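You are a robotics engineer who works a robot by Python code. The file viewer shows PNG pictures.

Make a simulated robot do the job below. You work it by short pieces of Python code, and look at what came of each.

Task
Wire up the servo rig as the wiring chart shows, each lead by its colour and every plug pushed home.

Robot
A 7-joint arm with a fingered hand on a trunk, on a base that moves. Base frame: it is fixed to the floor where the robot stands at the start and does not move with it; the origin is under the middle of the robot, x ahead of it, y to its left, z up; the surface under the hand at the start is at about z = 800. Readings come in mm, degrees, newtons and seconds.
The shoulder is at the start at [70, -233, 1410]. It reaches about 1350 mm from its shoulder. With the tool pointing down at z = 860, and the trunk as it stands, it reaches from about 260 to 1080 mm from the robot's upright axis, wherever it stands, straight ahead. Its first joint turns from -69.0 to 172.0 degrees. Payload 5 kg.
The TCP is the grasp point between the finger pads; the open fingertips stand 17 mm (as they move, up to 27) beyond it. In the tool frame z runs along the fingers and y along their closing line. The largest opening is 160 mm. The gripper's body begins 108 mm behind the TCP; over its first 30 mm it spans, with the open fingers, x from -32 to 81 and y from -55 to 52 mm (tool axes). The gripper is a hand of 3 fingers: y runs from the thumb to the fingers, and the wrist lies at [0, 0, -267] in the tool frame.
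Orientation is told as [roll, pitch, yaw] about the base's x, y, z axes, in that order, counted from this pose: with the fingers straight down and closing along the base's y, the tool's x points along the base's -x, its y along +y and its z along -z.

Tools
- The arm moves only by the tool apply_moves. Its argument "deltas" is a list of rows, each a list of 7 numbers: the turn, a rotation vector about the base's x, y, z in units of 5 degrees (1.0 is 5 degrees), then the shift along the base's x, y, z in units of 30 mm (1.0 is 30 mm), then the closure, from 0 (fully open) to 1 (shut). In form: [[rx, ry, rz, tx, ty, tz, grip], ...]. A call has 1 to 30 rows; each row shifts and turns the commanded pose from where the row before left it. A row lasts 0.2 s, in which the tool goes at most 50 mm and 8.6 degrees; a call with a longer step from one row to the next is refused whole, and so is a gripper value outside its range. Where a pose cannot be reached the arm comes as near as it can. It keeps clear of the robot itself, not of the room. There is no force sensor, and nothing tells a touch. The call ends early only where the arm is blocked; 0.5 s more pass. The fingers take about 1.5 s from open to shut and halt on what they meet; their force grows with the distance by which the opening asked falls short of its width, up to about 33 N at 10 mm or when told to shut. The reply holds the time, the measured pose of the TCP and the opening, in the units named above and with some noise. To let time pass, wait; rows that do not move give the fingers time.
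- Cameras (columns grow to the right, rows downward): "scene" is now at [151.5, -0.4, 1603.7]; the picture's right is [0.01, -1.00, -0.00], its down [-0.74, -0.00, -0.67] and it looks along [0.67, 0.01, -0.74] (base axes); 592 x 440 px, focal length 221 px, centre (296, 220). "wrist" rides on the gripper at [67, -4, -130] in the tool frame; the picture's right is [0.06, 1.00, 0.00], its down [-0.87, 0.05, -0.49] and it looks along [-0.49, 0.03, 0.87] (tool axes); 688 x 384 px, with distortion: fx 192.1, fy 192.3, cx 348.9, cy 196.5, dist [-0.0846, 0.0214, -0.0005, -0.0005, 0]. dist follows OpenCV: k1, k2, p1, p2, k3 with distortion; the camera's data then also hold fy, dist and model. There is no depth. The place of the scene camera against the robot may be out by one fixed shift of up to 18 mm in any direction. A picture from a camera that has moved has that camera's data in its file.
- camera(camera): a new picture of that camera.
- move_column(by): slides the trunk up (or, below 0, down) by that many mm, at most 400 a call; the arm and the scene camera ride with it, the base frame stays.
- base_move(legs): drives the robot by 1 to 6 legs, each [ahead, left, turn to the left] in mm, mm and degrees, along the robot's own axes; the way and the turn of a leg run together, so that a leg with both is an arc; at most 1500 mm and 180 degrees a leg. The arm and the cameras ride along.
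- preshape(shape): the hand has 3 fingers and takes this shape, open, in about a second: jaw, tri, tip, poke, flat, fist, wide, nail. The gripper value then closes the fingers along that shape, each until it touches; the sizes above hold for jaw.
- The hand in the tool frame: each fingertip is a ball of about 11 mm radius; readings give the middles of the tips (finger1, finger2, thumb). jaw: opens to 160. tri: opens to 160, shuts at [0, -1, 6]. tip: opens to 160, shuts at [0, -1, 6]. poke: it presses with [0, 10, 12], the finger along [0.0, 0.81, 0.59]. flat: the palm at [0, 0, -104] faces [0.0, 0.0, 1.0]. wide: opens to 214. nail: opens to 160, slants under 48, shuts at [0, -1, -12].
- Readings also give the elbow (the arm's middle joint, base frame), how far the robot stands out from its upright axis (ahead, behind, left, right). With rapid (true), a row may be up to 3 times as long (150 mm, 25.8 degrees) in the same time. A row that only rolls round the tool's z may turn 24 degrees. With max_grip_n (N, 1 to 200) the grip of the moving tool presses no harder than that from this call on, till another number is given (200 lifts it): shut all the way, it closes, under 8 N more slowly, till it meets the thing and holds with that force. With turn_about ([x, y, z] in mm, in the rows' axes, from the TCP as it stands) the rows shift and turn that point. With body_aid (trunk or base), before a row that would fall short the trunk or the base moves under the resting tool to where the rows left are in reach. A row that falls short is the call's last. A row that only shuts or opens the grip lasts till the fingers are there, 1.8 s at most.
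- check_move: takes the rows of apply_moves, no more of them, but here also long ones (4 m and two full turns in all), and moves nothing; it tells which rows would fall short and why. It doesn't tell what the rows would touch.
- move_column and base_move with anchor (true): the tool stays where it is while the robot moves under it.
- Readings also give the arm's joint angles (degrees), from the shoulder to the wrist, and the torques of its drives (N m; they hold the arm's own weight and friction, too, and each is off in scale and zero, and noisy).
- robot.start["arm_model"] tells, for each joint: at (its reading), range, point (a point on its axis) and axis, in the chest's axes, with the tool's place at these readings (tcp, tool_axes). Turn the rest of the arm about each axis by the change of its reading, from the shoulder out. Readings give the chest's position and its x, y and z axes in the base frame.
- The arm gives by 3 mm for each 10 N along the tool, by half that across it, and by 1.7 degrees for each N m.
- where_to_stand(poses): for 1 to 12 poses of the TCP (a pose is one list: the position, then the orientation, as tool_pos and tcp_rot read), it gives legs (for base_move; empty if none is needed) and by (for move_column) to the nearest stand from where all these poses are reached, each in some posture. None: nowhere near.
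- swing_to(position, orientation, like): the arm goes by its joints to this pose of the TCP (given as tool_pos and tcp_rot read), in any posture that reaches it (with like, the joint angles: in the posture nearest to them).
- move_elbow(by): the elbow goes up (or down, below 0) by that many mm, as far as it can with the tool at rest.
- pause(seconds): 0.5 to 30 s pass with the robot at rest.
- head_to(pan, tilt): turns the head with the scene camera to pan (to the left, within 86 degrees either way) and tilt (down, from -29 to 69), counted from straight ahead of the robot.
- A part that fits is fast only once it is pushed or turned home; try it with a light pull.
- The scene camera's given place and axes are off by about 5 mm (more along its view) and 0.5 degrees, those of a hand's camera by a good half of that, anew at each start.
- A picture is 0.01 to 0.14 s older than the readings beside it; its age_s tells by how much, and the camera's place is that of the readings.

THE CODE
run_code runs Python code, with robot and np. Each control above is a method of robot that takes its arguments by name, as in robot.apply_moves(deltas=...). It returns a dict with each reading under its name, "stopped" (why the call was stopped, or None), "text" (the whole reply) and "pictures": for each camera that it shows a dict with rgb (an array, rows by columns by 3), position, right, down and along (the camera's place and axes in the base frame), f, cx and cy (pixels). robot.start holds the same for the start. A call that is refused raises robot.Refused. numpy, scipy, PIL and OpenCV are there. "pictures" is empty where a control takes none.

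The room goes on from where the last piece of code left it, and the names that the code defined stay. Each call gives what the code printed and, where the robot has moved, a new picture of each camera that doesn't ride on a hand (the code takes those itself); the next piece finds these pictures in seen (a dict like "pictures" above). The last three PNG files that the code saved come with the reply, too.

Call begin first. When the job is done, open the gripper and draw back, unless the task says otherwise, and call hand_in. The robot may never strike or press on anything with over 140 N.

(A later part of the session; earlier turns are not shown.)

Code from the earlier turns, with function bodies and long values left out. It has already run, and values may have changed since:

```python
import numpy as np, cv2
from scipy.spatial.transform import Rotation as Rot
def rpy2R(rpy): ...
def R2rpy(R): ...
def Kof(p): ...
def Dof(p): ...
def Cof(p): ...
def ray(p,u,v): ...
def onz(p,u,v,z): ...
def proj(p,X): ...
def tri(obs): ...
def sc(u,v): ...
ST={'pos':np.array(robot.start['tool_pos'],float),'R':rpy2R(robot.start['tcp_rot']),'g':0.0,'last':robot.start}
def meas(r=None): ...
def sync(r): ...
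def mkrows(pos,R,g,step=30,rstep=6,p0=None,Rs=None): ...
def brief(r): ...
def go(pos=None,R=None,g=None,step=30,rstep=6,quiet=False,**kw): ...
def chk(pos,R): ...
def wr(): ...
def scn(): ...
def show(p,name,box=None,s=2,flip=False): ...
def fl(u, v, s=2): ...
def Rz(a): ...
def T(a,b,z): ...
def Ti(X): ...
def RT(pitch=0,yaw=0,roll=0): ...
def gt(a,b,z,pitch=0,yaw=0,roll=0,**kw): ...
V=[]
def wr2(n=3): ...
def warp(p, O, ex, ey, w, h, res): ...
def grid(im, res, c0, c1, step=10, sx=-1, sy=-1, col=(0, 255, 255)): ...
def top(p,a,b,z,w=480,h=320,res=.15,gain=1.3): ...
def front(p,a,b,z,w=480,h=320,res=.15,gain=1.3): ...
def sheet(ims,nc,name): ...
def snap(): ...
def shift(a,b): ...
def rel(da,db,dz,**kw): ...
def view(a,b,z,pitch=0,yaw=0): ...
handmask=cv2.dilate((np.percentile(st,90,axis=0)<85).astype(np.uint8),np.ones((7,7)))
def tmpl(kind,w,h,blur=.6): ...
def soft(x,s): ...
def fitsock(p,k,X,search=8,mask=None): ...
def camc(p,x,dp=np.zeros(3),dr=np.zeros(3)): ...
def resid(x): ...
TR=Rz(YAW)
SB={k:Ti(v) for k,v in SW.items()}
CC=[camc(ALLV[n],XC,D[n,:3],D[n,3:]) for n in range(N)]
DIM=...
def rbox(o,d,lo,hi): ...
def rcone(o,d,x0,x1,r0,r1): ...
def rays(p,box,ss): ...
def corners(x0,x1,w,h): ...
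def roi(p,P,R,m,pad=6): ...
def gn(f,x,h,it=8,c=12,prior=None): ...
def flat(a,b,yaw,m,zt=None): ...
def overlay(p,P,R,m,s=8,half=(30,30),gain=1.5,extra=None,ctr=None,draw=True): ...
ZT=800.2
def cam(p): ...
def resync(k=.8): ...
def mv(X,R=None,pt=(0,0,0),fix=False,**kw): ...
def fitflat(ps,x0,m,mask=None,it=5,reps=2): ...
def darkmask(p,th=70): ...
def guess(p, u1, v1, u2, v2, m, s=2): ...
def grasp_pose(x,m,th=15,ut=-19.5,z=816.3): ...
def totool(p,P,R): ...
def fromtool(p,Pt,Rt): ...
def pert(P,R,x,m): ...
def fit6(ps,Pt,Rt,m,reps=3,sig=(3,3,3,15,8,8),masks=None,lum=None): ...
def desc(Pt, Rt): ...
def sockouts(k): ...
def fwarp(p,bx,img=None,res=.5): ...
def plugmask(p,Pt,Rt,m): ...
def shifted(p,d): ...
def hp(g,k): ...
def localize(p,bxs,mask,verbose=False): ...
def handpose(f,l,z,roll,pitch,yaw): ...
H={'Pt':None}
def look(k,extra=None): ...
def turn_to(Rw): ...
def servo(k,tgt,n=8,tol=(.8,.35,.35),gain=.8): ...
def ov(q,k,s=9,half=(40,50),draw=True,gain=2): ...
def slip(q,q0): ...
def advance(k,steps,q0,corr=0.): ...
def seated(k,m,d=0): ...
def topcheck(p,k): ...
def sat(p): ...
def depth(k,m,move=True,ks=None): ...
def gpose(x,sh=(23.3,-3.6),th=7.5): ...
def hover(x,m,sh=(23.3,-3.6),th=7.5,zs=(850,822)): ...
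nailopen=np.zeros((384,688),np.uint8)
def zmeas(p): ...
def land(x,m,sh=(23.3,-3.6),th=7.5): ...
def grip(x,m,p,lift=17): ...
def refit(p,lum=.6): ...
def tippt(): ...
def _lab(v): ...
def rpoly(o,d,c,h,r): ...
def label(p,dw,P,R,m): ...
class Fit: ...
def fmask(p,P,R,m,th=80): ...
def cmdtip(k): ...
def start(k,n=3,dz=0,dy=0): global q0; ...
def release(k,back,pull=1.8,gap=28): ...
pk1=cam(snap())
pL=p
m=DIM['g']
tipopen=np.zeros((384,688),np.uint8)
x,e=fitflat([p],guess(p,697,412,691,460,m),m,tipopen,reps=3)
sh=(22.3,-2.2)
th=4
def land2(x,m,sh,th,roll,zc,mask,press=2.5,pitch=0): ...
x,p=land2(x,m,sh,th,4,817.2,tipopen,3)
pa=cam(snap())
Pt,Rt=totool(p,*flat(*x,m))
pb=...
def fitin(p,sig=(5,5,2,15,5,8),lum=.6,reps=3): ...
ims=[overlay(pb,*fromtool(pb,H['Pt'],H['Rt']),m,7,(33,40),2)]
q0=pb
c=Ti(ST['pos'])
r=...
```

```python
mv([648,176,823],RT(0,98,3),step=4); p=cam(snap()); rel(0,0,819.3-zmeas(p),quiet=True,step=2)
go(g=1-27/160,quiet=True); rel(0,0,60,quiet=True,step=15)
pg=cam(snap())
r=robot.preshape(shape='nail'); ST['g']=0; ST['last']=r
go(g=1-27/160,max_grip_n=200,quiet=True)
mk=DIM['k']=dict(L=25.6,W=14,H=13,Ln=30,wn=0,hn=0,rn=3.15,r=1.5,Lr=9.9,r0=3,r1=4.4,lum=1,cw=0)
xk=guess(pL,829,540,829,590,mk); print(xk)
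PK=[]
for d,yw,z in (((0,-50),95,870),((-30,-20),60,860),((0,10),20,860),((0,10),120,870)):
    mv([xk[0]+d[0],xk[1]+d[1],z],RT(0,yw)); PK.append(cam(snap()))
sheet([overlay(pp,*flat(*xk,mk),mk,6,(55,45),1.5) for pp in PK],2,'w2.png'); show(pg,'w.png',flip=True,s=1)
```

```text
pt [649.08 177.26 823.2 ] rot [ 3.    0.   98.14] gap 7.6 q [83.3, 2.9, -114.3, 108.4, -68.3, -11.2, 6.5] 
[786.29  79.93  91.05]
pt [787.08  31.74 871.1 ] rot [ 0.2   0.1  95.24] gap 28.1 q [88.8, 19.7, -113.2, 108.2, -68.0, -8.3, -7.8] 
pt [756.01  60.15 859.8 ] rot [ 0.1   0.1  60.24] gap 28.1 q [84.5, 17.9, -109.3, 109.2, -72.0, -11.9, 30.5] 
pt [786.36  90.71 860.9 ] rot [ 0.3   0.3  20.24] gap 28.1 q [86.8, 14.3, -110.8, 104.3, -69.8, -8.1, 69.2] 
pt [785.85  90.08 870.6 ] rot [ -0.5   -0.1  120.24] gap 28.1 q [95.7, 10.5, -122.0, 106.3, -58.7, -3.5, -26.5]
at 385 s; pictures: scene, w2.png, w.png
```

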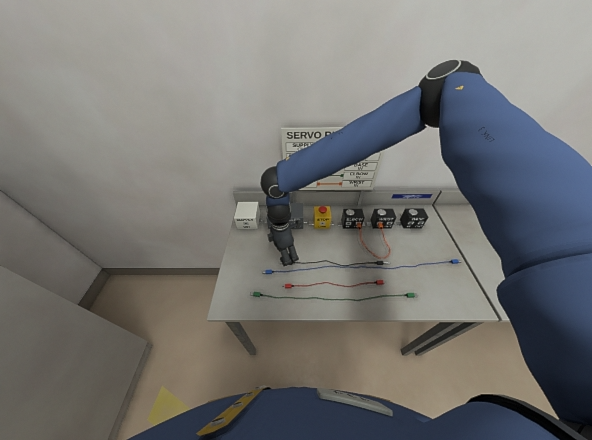

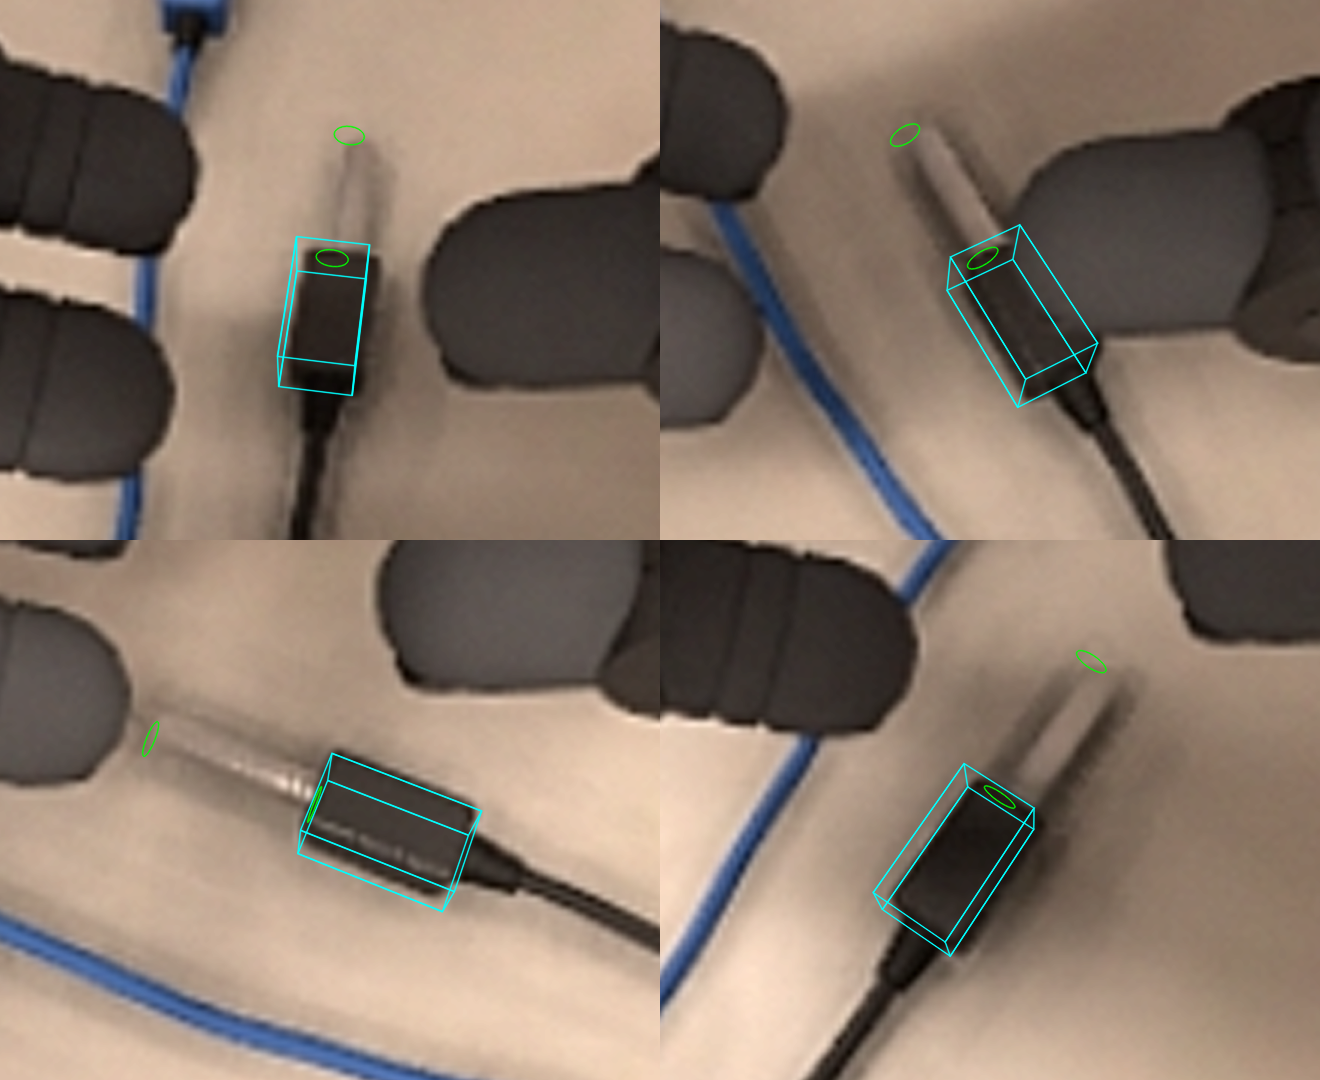

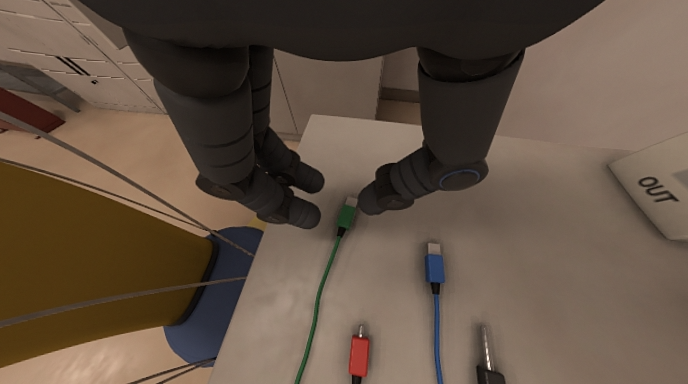

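```python
def fitdims(views,m,keys,it=4,lum=None):
    m=dict(m); n=len(views); x=np.r_[np.concatenate([v[1] for v in views]),[m[k] for k in keys]]
    for rep in range(3):
        m.update(zip(keys,x[3*n:]))
        F=[Fit(v[0],*flat(*x[3*j:3*j+3],m),m,v[2],lum=lum) for j,v in enumerate(views)]
        for j,f in enumerate(F): x[3*j:3*j+3],e=gn(lambda y:f.res(*flat(*y,m),m),x[3*j:3*j+3],[.25,.25,.8],it=it)
        if rep==0: continue
        def g(x):
            m.update(zip(keys,x[3*n:])); return np.concatenate([f.res(*flat(*x[3*j:3*j+3],m),m) for j,f in enumerate(F)])
        x,e=gn(g,x,[.25,.25,.8]*n+[.3]*len(keys),it=3); print(dict(zip(keys,np.round(x[3*n:],2))),e)
    m.update(zip(keys,x[3*n:])); print(x[:3*n].reshape(n,3))
    return m,[overlay(v[0],*flat(*x[3*j:3*j+3],m),m,5,(45,30),1.5) for j,v in enumerate(views)],x[:3*n].reshape(n,3)
xr=[786,-327,-90]
mk2,ims,xs=fitdims([(PK[0],xk+[1,-1,0],nailopen),(PK[2],xk,nailopen),(PK[3],xk+[1,-1,0],nailopen),(CC[34],xr,handmask),(CC[35],xr,handmask),(cam(V[3]),xr,handmask)],dict(mk,H=12),['L','W','H','Ln','rn'])
mr=DIM['r']=dict(L=25.6,W=14.5,H=12,Ln=10,wn=0,hn=0,rn=2.75,r=1.5,Lr=9.9,r0=3,r1=4.4)
xr=[699,-306,-89]; xrl=guess(pL,641,511,636,555,mr)
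mr2,im2,xs2=fitdims([(CC[35],xr,handmask),(cam(V[3]),xr,handmask),(pg,xrl,tipopen),(pL,xrl,nailopen),(PK[2],xrl,nailopen),(pk1,xr,nailopen)],mr,['L','W','H','Ln','rn'],lum=.6)
sheet(ims+im2,3,'w2.png')
```

```text
{'L': np.float64(25.59), 'W': np.float64(13.66), 'H': np.float64(12.79), 'Ln': np.float64(31.11), 'rn': np.float64(2.51)} 13.315670000298484
{'L': np.float64(25.54), 'W': np.float64(13.61), 'H': np.float64(13.09), 'Ln': np.float64(31.94), 'rn': np.float64(2.12)} 12.759535733031566
[[ 788.6    78.68   89.86]
 [ 787.95   80.62   89.66]
 [ 789.31   80.35   90.23]
 [ 786.63 -327.4   -92.45]
 [ 786.67 -327.77  -89.42]
 [ 785.52 -328.64  -90.23]]
{'L': np.float64(25.41), 'W': np.float64(14.4), 'H': np.float64(12.67), 'Ln': np.float64(9.2), 'rn': np.float64(1.95)} 6.828641711091224
{'L': np.float64(25.27), 'W': np.float64(14.34), 'H': np.float64(13.13), 'Ln': np.float64(8.88), 'rn': np.float64(1.11)} 6.3784562951921195
[[ 699.5  -305.    -87.76]
 [ 698.37 -305.94  -88.5 ]
 [ 683.34   82.37   92.65]
 [ 682.49   81.     93.  ]
 [ 683.46   82.21   92.91]
 [ 699.74 -303.69  -87.5 ]]
at 385 s; pictures: w2.png
```

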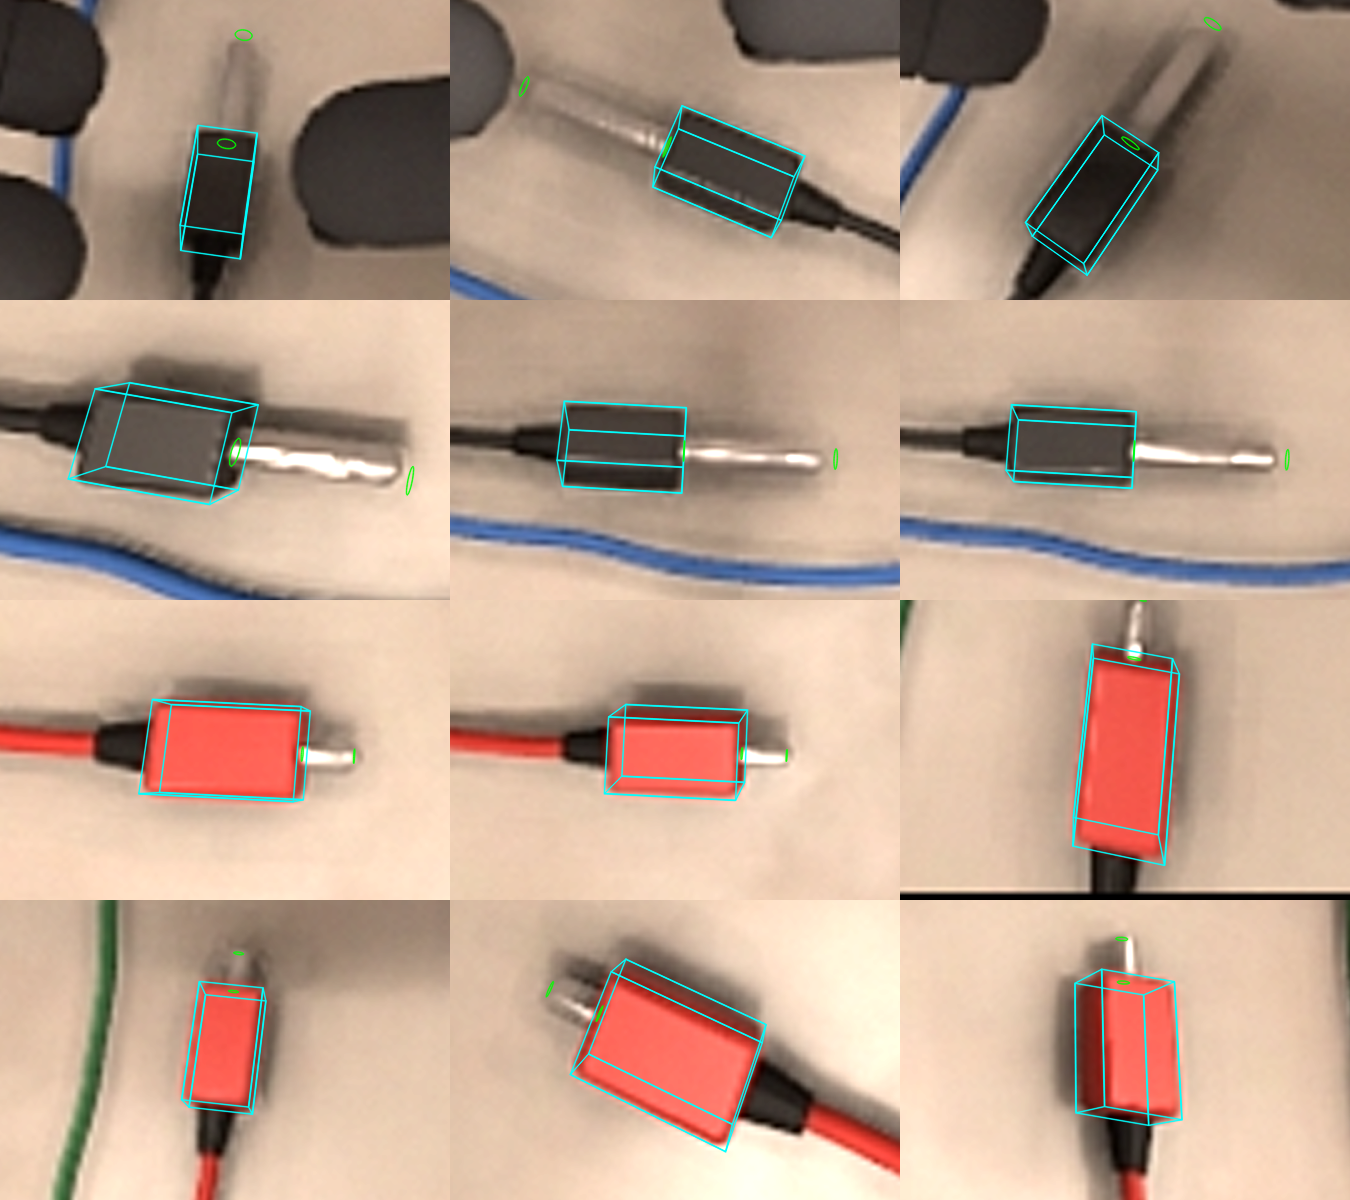

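```python
m=mk=DIM['k']=dict(L=25.6,W=13.8,H=13.6,Ln=30,wn=0,hn=0,rn=3.1,r=1.5,Lr=9.9,r0=3,r1=4.4,lum=1,cw=0)
DIM['r']=dict(L=25.5,W=14.3,H=13.6,Ln=9.5,wn=0,hn=0,rn=2.7,r=1.5,Lr=9.9,r0=3,r1=4.4)
x,p=land2(np.array([788.5,79.8,90]),m,(23,-3),6,0,799.3,nailopen)
ims=[overlay(p,*flat(*x,m),m,7,(33,50),2)]
def grip2(x,m,p,f1=6,f2=14,lift=17):
    Pt,Rt=totool(p,*flat(*x,m))
    go(g=1,max_grip_n=f1,quiet=True); r=robot.pause(seconds=1.5); ST['last']=r
    pa=cam(snap()); za=zmeas(pa); print(' shut',za,r['finger_gap'],r['fingertips'])
    rel(0,0,lift,quiet=True,step=3)
    if f2: go(g=1,max_grip_n=f2,quiet=True)
    r=robot.pause(seconds=1); ST['last']=r; print(' lifted',r['finger_gap'],r['fingertips'])
    pb=cam(snap()); d=desc(Pt,Rt); d[2]=ZT+m['H']/2-za-.4
    H['m']=m; H['Pt'],H['Rt']=handpose(*d); print(' guess',d)
    return pa,pb
pa,pb=grip2(x,m,p)
ims+=[overlay(pp,*fromtool(pp,H['Pt'],H['Rt']),m,7,(33,50),2,draw=False) for pp in(pa,pb)]
sheet(ims,3,'w2.png')
```

```text
pt [788.23  56.47 820.9 ] rot [ 0.3  -0.1  96.14] gap 28.1 q [90.2, 14.1, -121.3, 104.4, -59.6, -7.3, -7.4] 
pt [787.57  55.47 804.  ] rot [ 0.3  -0.1  96.14] gap 28.1 q [88.8, 14.0, -121.9, 103.2, -58.9, -8.1, -8.4] 
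 err [-0.   0.2] 803.6290744486043 [23.2  -2.95  3.75 -0.25 -0.02 -5.86]
 down 798.5495779138673 [23.71 -2.72  7.84 -0.33 -0.09 -5.94] [[14.0, 24.1, -11.7], [-14.8, 23.8, -12.5], [0.3, -24.7, -12.9]]
 shut 798.6457291755594 7.3 [[15.0, 7.6, -12.1], [-15.1, 15.2, -12.5], [-0.3, -18.7, -12.1]]
 lifted 4.5 [[15.3, 7.8, -10.0], [-15.2, 15.4, -11.4], [-0.4, -17.9, -13.0]]
 guess [23.71 -2.72  7.95 -0.33 -0.09 -5.94]
at 394 s; pictures: scene, w2.png
```

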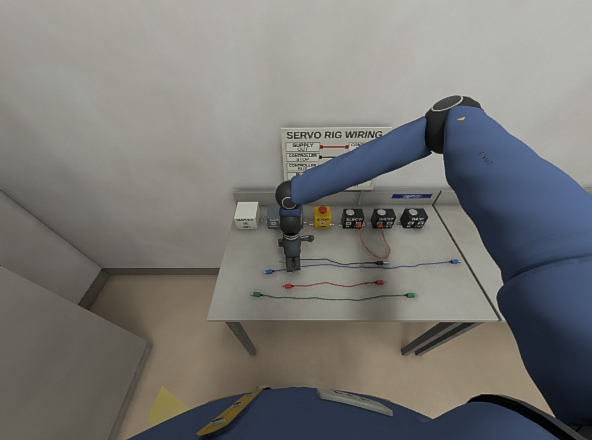

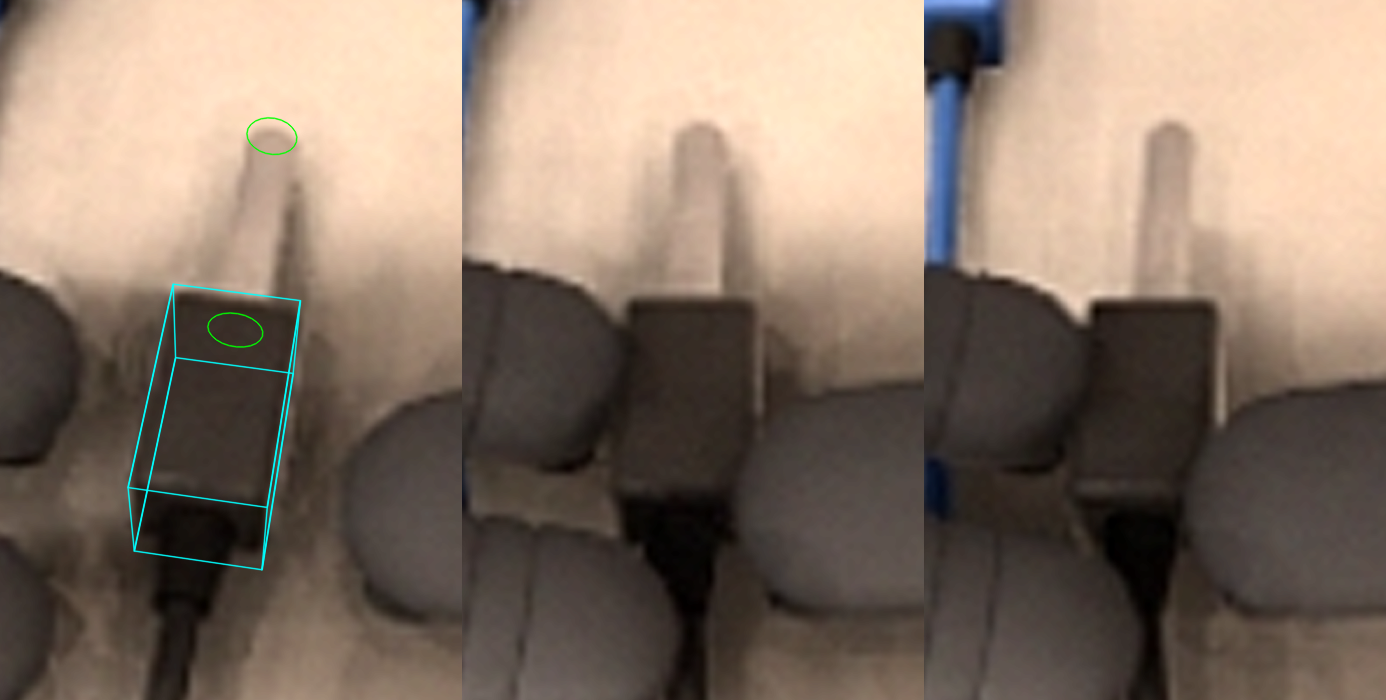

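```python
H['Pt'],H['Rt']=handpose(23.3,-3.3,8.3,-4,0,-1)
mv([800,65,845],RT(0,80),step=12,rstep=4)
mv([860,95,845],RT(0,30),step=12,rstep=4)
mv(SB['cst']+[-18,0,0],TR@H['Rt'].T,tippt(),step=10,rstep=4,fix=True)
q=look('cst'); print(q['tip']); show(q,'w.png',flip=True)
sheet([ov(q,'cst',9,(36,56),draw=d) for d in(0,1)],2,'w2.png')
```

```text
pt [800.1   62.86 844.3 ] rot [ 0.    0.   80.24] gap 4.5 q [89.9, 14.8, -117.5, 103.9, -63.2, -6.6, 7.6] 
pt [858.87  94.41 845.1 ] rot [ 0.4   0.1  30.14] gap 4.5 q [86.1, 13.1, -110.3, 94.0, -69.0, -5.2, 50.8] 
pt [961.05  88.82 840.23] rot [3.9  0.2  0.94] gap 4.5 q [82.3, 14.9, -105.8, 87.2, -68.3, -5.5, 71.4] 
[-17.    -0.36  -0.15]
at 401 s; pictures: scene, w.png, w2.png
```

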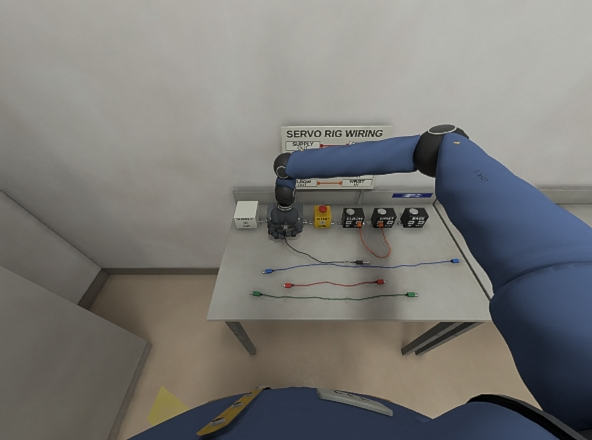

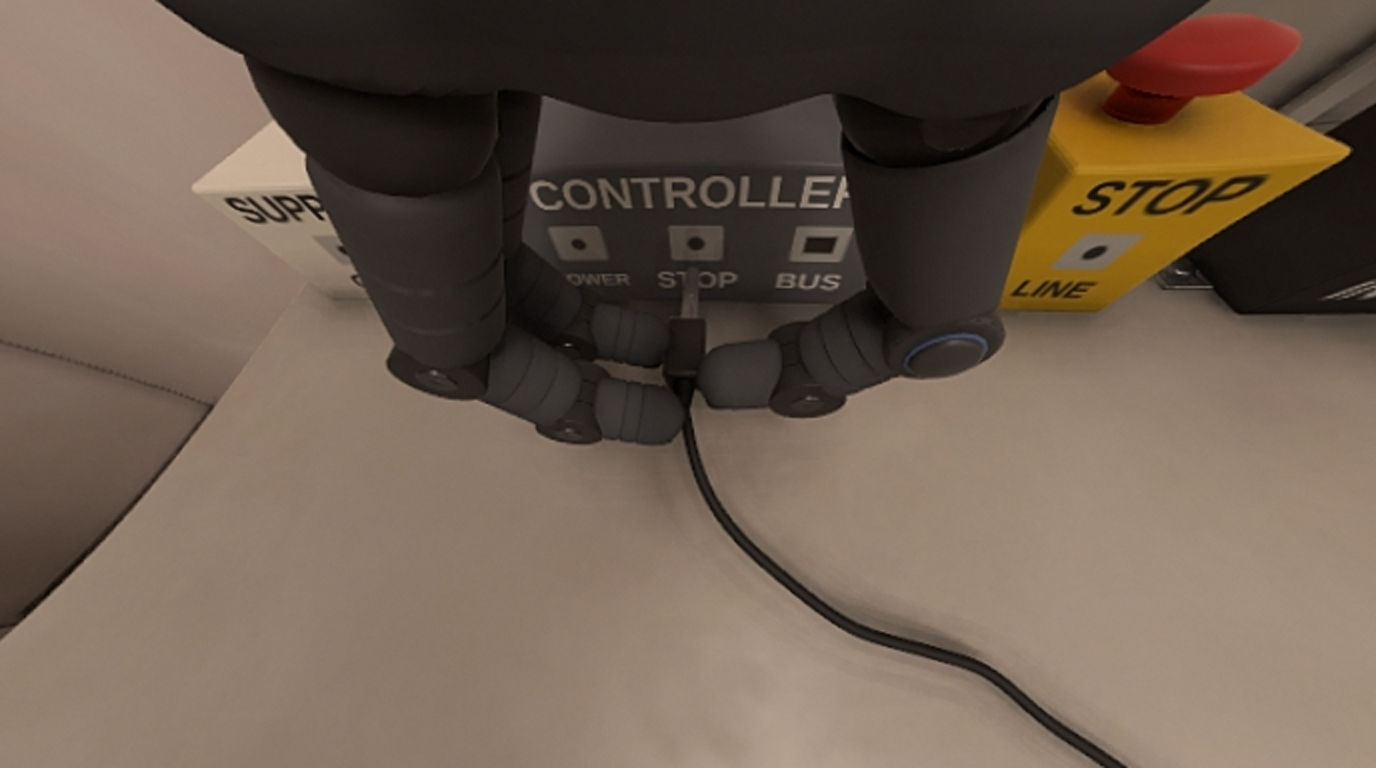

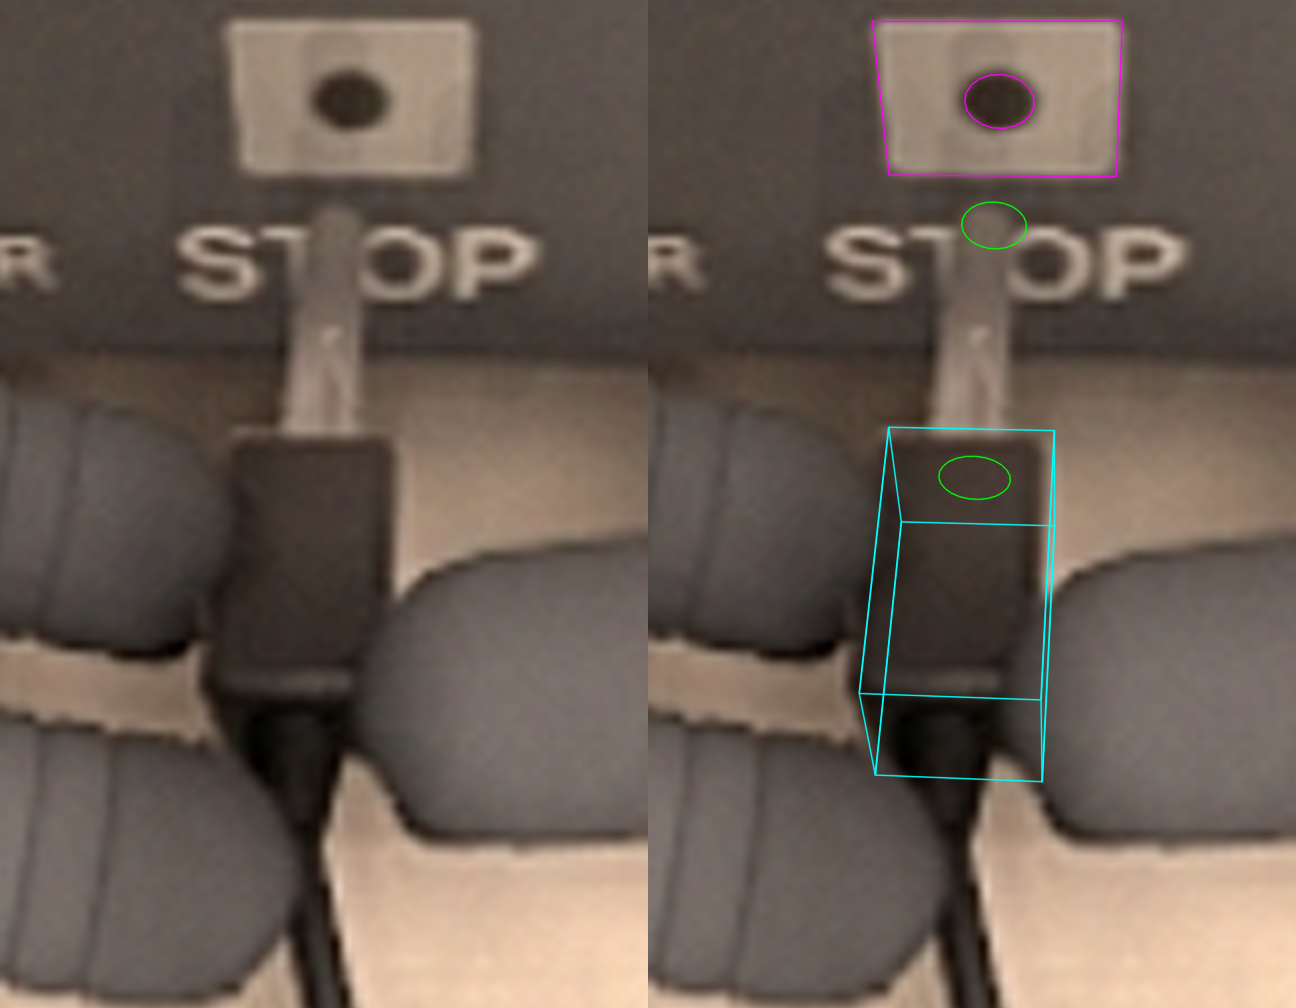

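```python
H['Pt'],H['Rt']=handpose(22.7,-2.9,9.0,-4,-2.3,-.3)
turn_to(TR@H['Rt'].T)
q=start('cst',4)
```

```text
servo 2 tip [-2.83 -0.24  0.04] ang [ 0.    0.22 -0.09] gap 4.5
off [-1.06  0.24 -0.48]
cmd [-1.89  0.   -0.44] tip [-1.52 -0.79  0.42] ang [-0.06  0.09 -0.17] slip [-0.1  -0.01] gap 4.5 
cmd [ 0.11  0.   -0.44] tip [ 1.12 -0.48  0.58] ang [-0.03  0.06 -0.09] slip [ 0.22 -0.11] gap 3.9 
cmd [ 2.11  0.   -0.44] tip [ 3.25 -0.6  -0.32] ang [-0.13  0.15 -0.11] slip [ 0.18 -0.15] gap 4.0 
cmd [ 4.11  0.   -0.44] tip [ 5.07 -0.96  0.42] ang [-0.07  0.14 -0.15] slip [ 0.22 -0.17] gap 4.1
at 407 s; pictures: scene, w2.png
```

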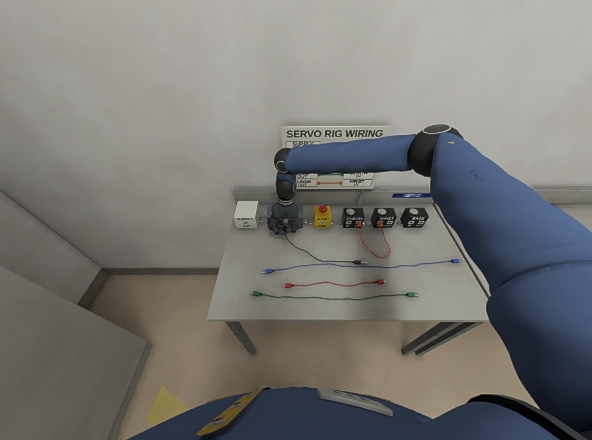

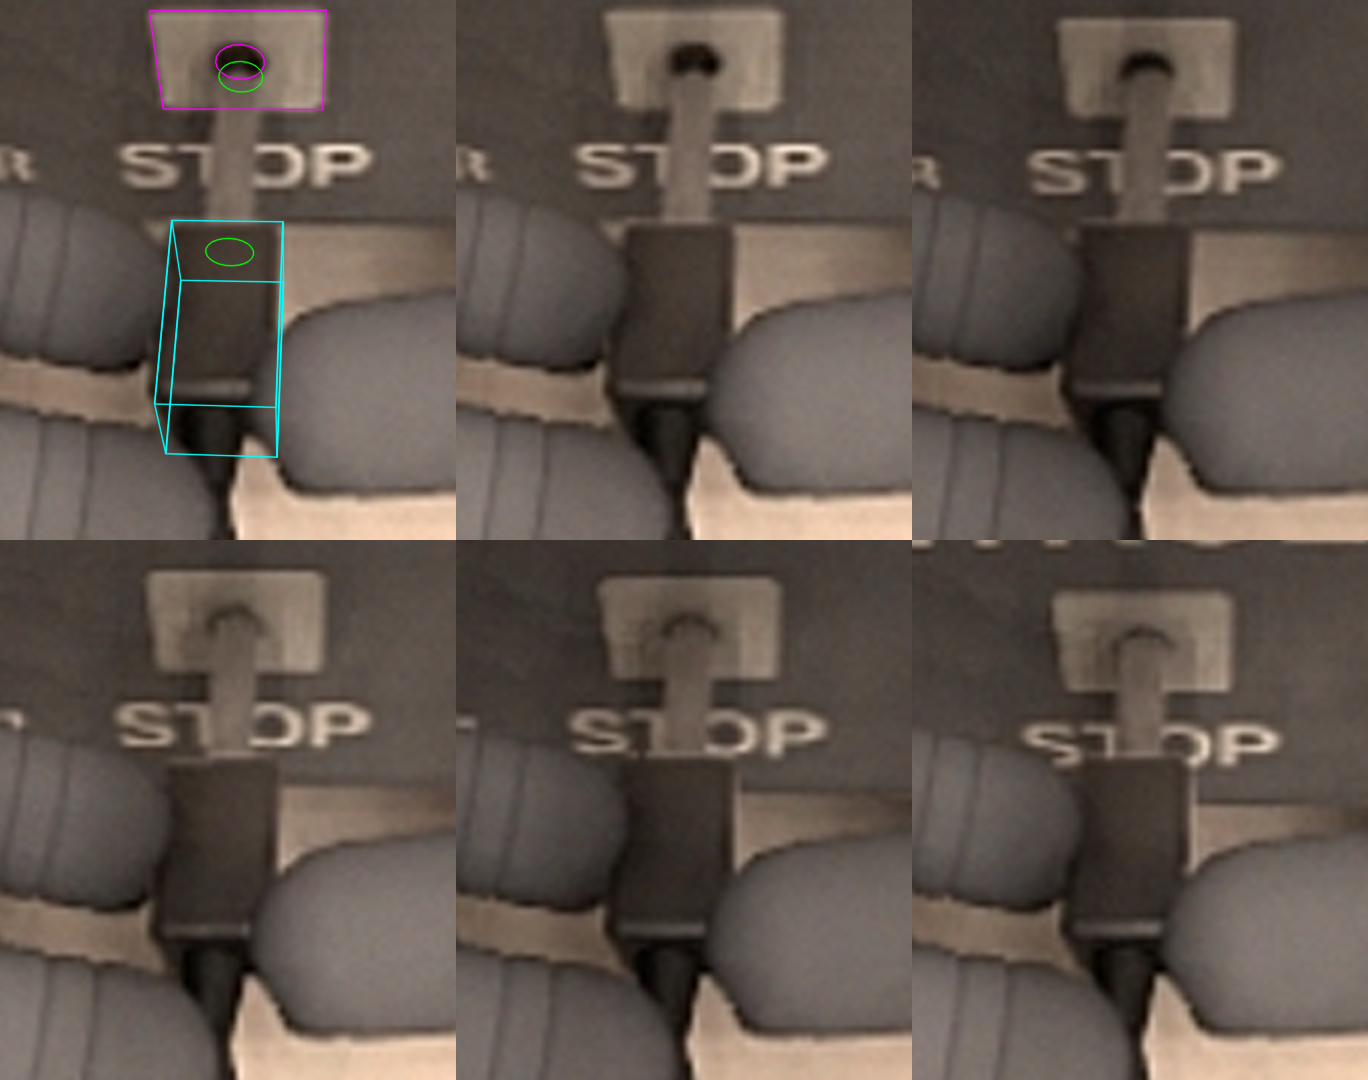

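```python
def push(k,maxlag,step=2.5,n=14,first=(0,0,0)):
    ims=[]
    for i in range(n):
        q,im=advance(k,[np.array([step,0,0])+(np.array(first) if i==0 else 0)],q0); ims+=im
        lag=(cmdtip(k)-ST['off']-q['tip'])[0]
        if lag>maxlag: break
    print('lag',lag,ST['last']['joint torques']); sheet(ims[-6:],3,'w2.png'); return q,lag
q,lag=push('cst',3,first=(0,.5,0),n=11)
```

```text
cmd [ 6.61  0.5  -0.44] tip [ 7.4  -0.17  0.56] ang [-0.    0.18 -0.03] slip [ 0.27 -0.15] gap 3.8 
cmd [ 9.11  0.5  -0.44] tip [8.21 0.11 0.12] ang [-0.04  0.19 -0.07] slip [0.16 0.01] gap 3.6 
cmd [11.61  0.5  -0.44] tip [ 8.8   0.32 -0.2 ] ang [-0.05  0.12 -0.05] slip [0.2  0.23] gap 3.7 
lag 3.868312598129819 [85.05, 3.13, 15.18, -5.51, 1.75, -2.78, -0.56]
at 409 s; pictures: scene, w2.png
```

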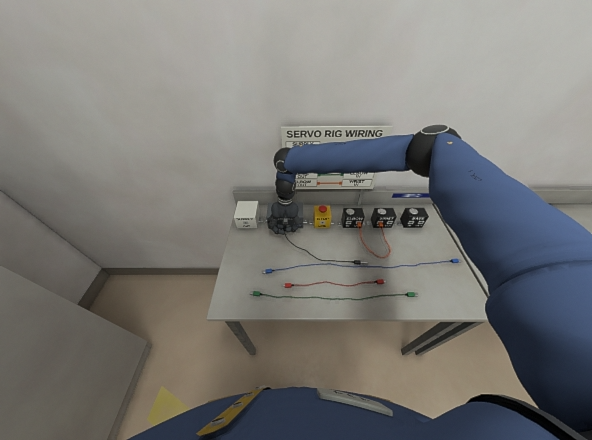

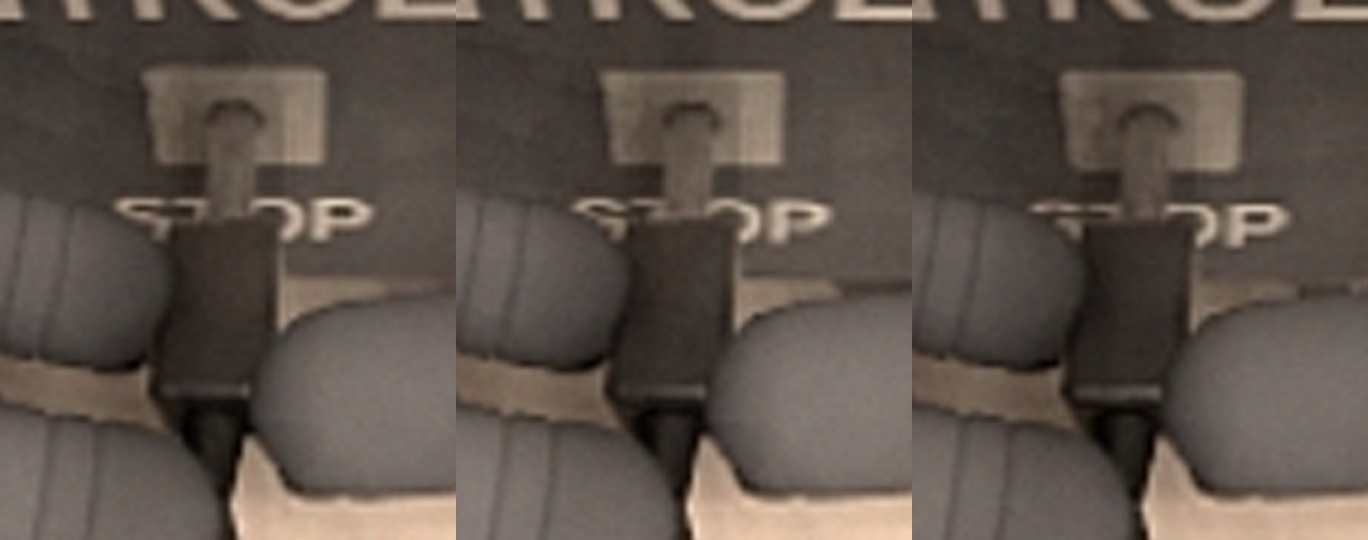

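```python
q,lag=push('cst',6.3,step=1.5,n=6)
```

```text
cmd [13.11  0.5  -0.44] tip [11.83 -0.11  0.28] ang [-0.02  0.13 -0.11] slip [0.24 0.06] gap 3.6 
cmd [14.61  0.5  -0.44] tip [12.65  0.15  0.23] ang [ 0.04  0.16 -0.06] slip [0.25 0.13] gap 3.6 
cmd [16.11  0.5  -0.44] tip [12.93  0.21  0.18] ang [ 0.04  0.18 -0.06] slip [0.26 0.23] gap 3.6 
cmd [17.61  0.5  -0.44] tip [13.52  0.21  0.19] ang [-0.01  0.23 -0.08] slip [0.28 0.47] gap 3.6 
cmd [19.11  0.5  -0.44] tip [14.85 -0.2   0.81] ang [ 0.03  0.18 -0.06] slip [0.38 0.34] gap 4.1 
cmd [20.61  0.5  -0.44] tip [15.98 -0.26  0.88] ang [-0.16  0.18 -0.08] slip [0.48 0.71] gap 4.2 
lag 5.684496526649923 [87.13, 5.74, 16.25, -10.49, 2.94, -4.34, -0.57]
at 412 s; pictures: scene, w2.png
```

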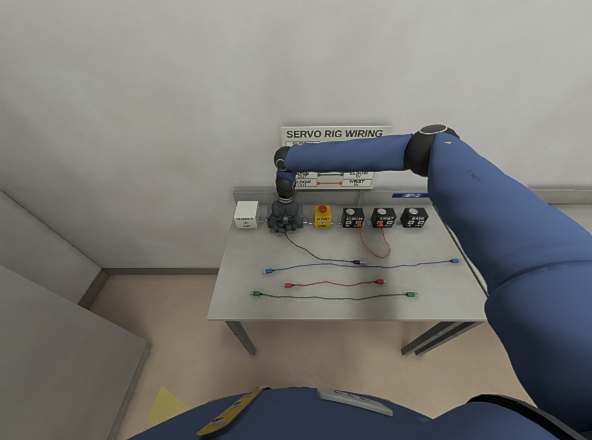

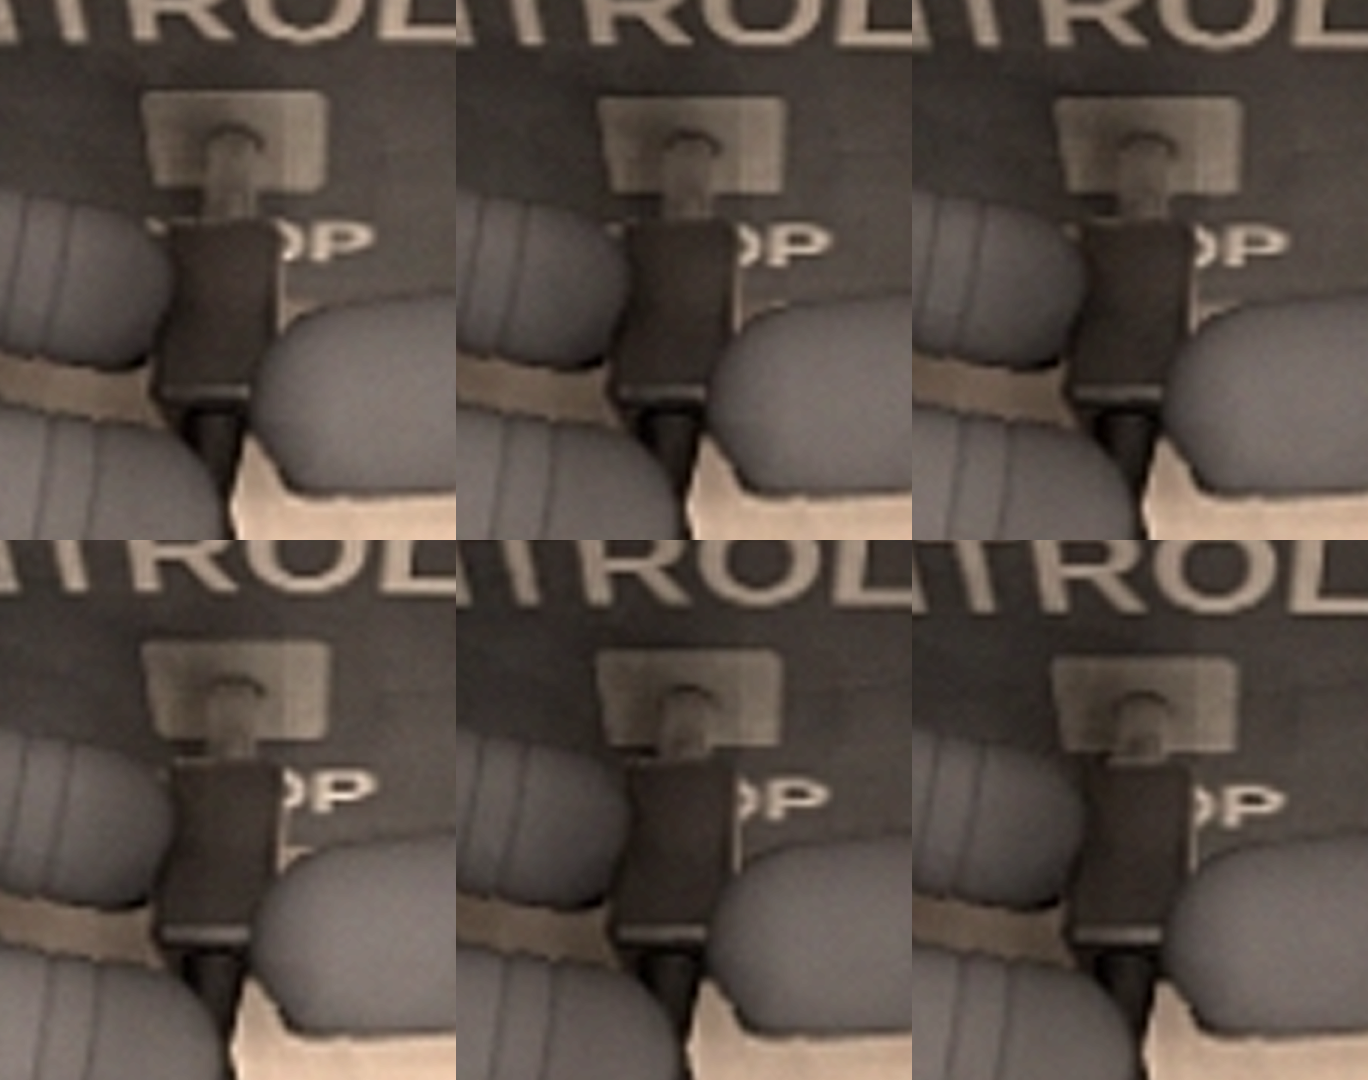

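```python
q,ims=advance('cst',[(-4,-.5,1.3)],q0); print(ST['last']['joint torques'])
q,lag=push('cst',5,step=2,n=5)
```

```text
cmd [16.61  0.    0.86] tip [15.77 -0.48  0.99] ang [-0.11  0.13 -0.07] slip [0.43 0.12] gap 4.0 
[83.71, 5.46, 15.15, -5.48, 1.23, -1.97, -0.22]
cmd [18.61  0.    0.86] tip [16.15 -0.2   0.91] ang [-0.14  0.23 -0.06] slip [0.61 0.18] gap 4.0 
cmd [20.61  0.    0.86] tip [16.8  -0.31  1.1 ] ang [-0.04  0.2  -0.03] slip [0.61 0.36] gap 4.0 
cmd [22.61  0.    0.86] tip [17.94 -0.54  1.09] ang [-0.09  0.2  -0.06] slip [0.62 0.59] gap 4.0 
lag 5.729895671475788 [86.58, 7.68, 17.39, -9.72, 2.28, -4.41, -0.53]
at 414 s; pictures: scene, w2.png
```

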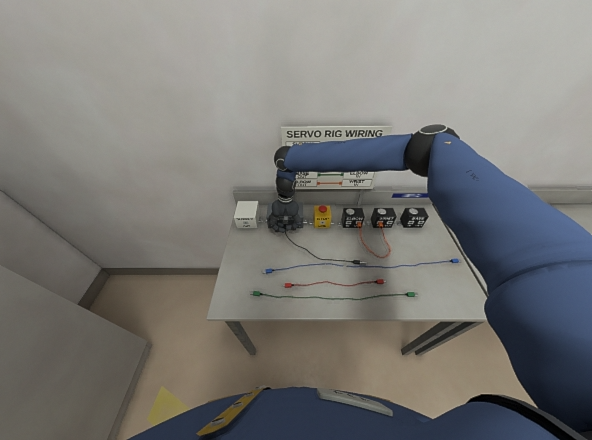

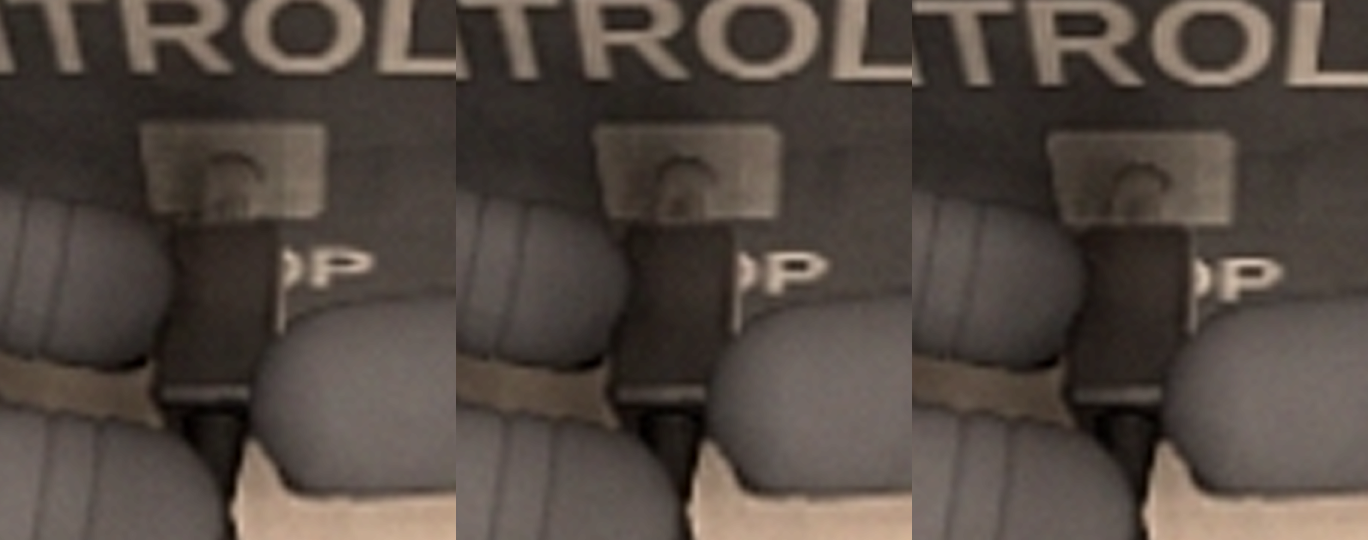

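```python
q,ims=advance('cst',[-5],q0); qa=q
r=go(g=1-24/160,quiet=True); q=look('cst'); print(q['tip'])
sheet([ov(qa,'cst',9,(30,50),draw=False),ov(q,'cst',9,(30,50),draw=False),ov(q,'cst',9,(30,50))],3,'w2.png')
def freefit(q,k,m,d0,mask):
    def pose(x): return T(*(SB[k]+[x[0],0,0])),TR@Rot.from_euler('yz',x[1:],degrees=True).as_matrix()
    x=np.array([d0,0,0.])
    for rep in range(2):
        F=Fit(q,*pose(x),m,mask); x,e=gn(lambda x:F.res(*pose(x),m),x,[.25,1,.8],it=5,prior=(np.array([d0,0,0]),[5,2,3]))
    return x,e
print(freefit(q,'cst',m,-12,nailopen))
```

```text
cmd [17.61  0.    0.86] tip [17.55 -0.37  1.3 ] ang [-0.02  0.14 -0.13] slip [0.62 0.04] gap 4.0 
[18.64 -0.34  1.08]
(array([-10.12,   0.57,  -0.87]), np.float64(7.737883049682464))
at 416 s; pictures: scene, w2.png
```

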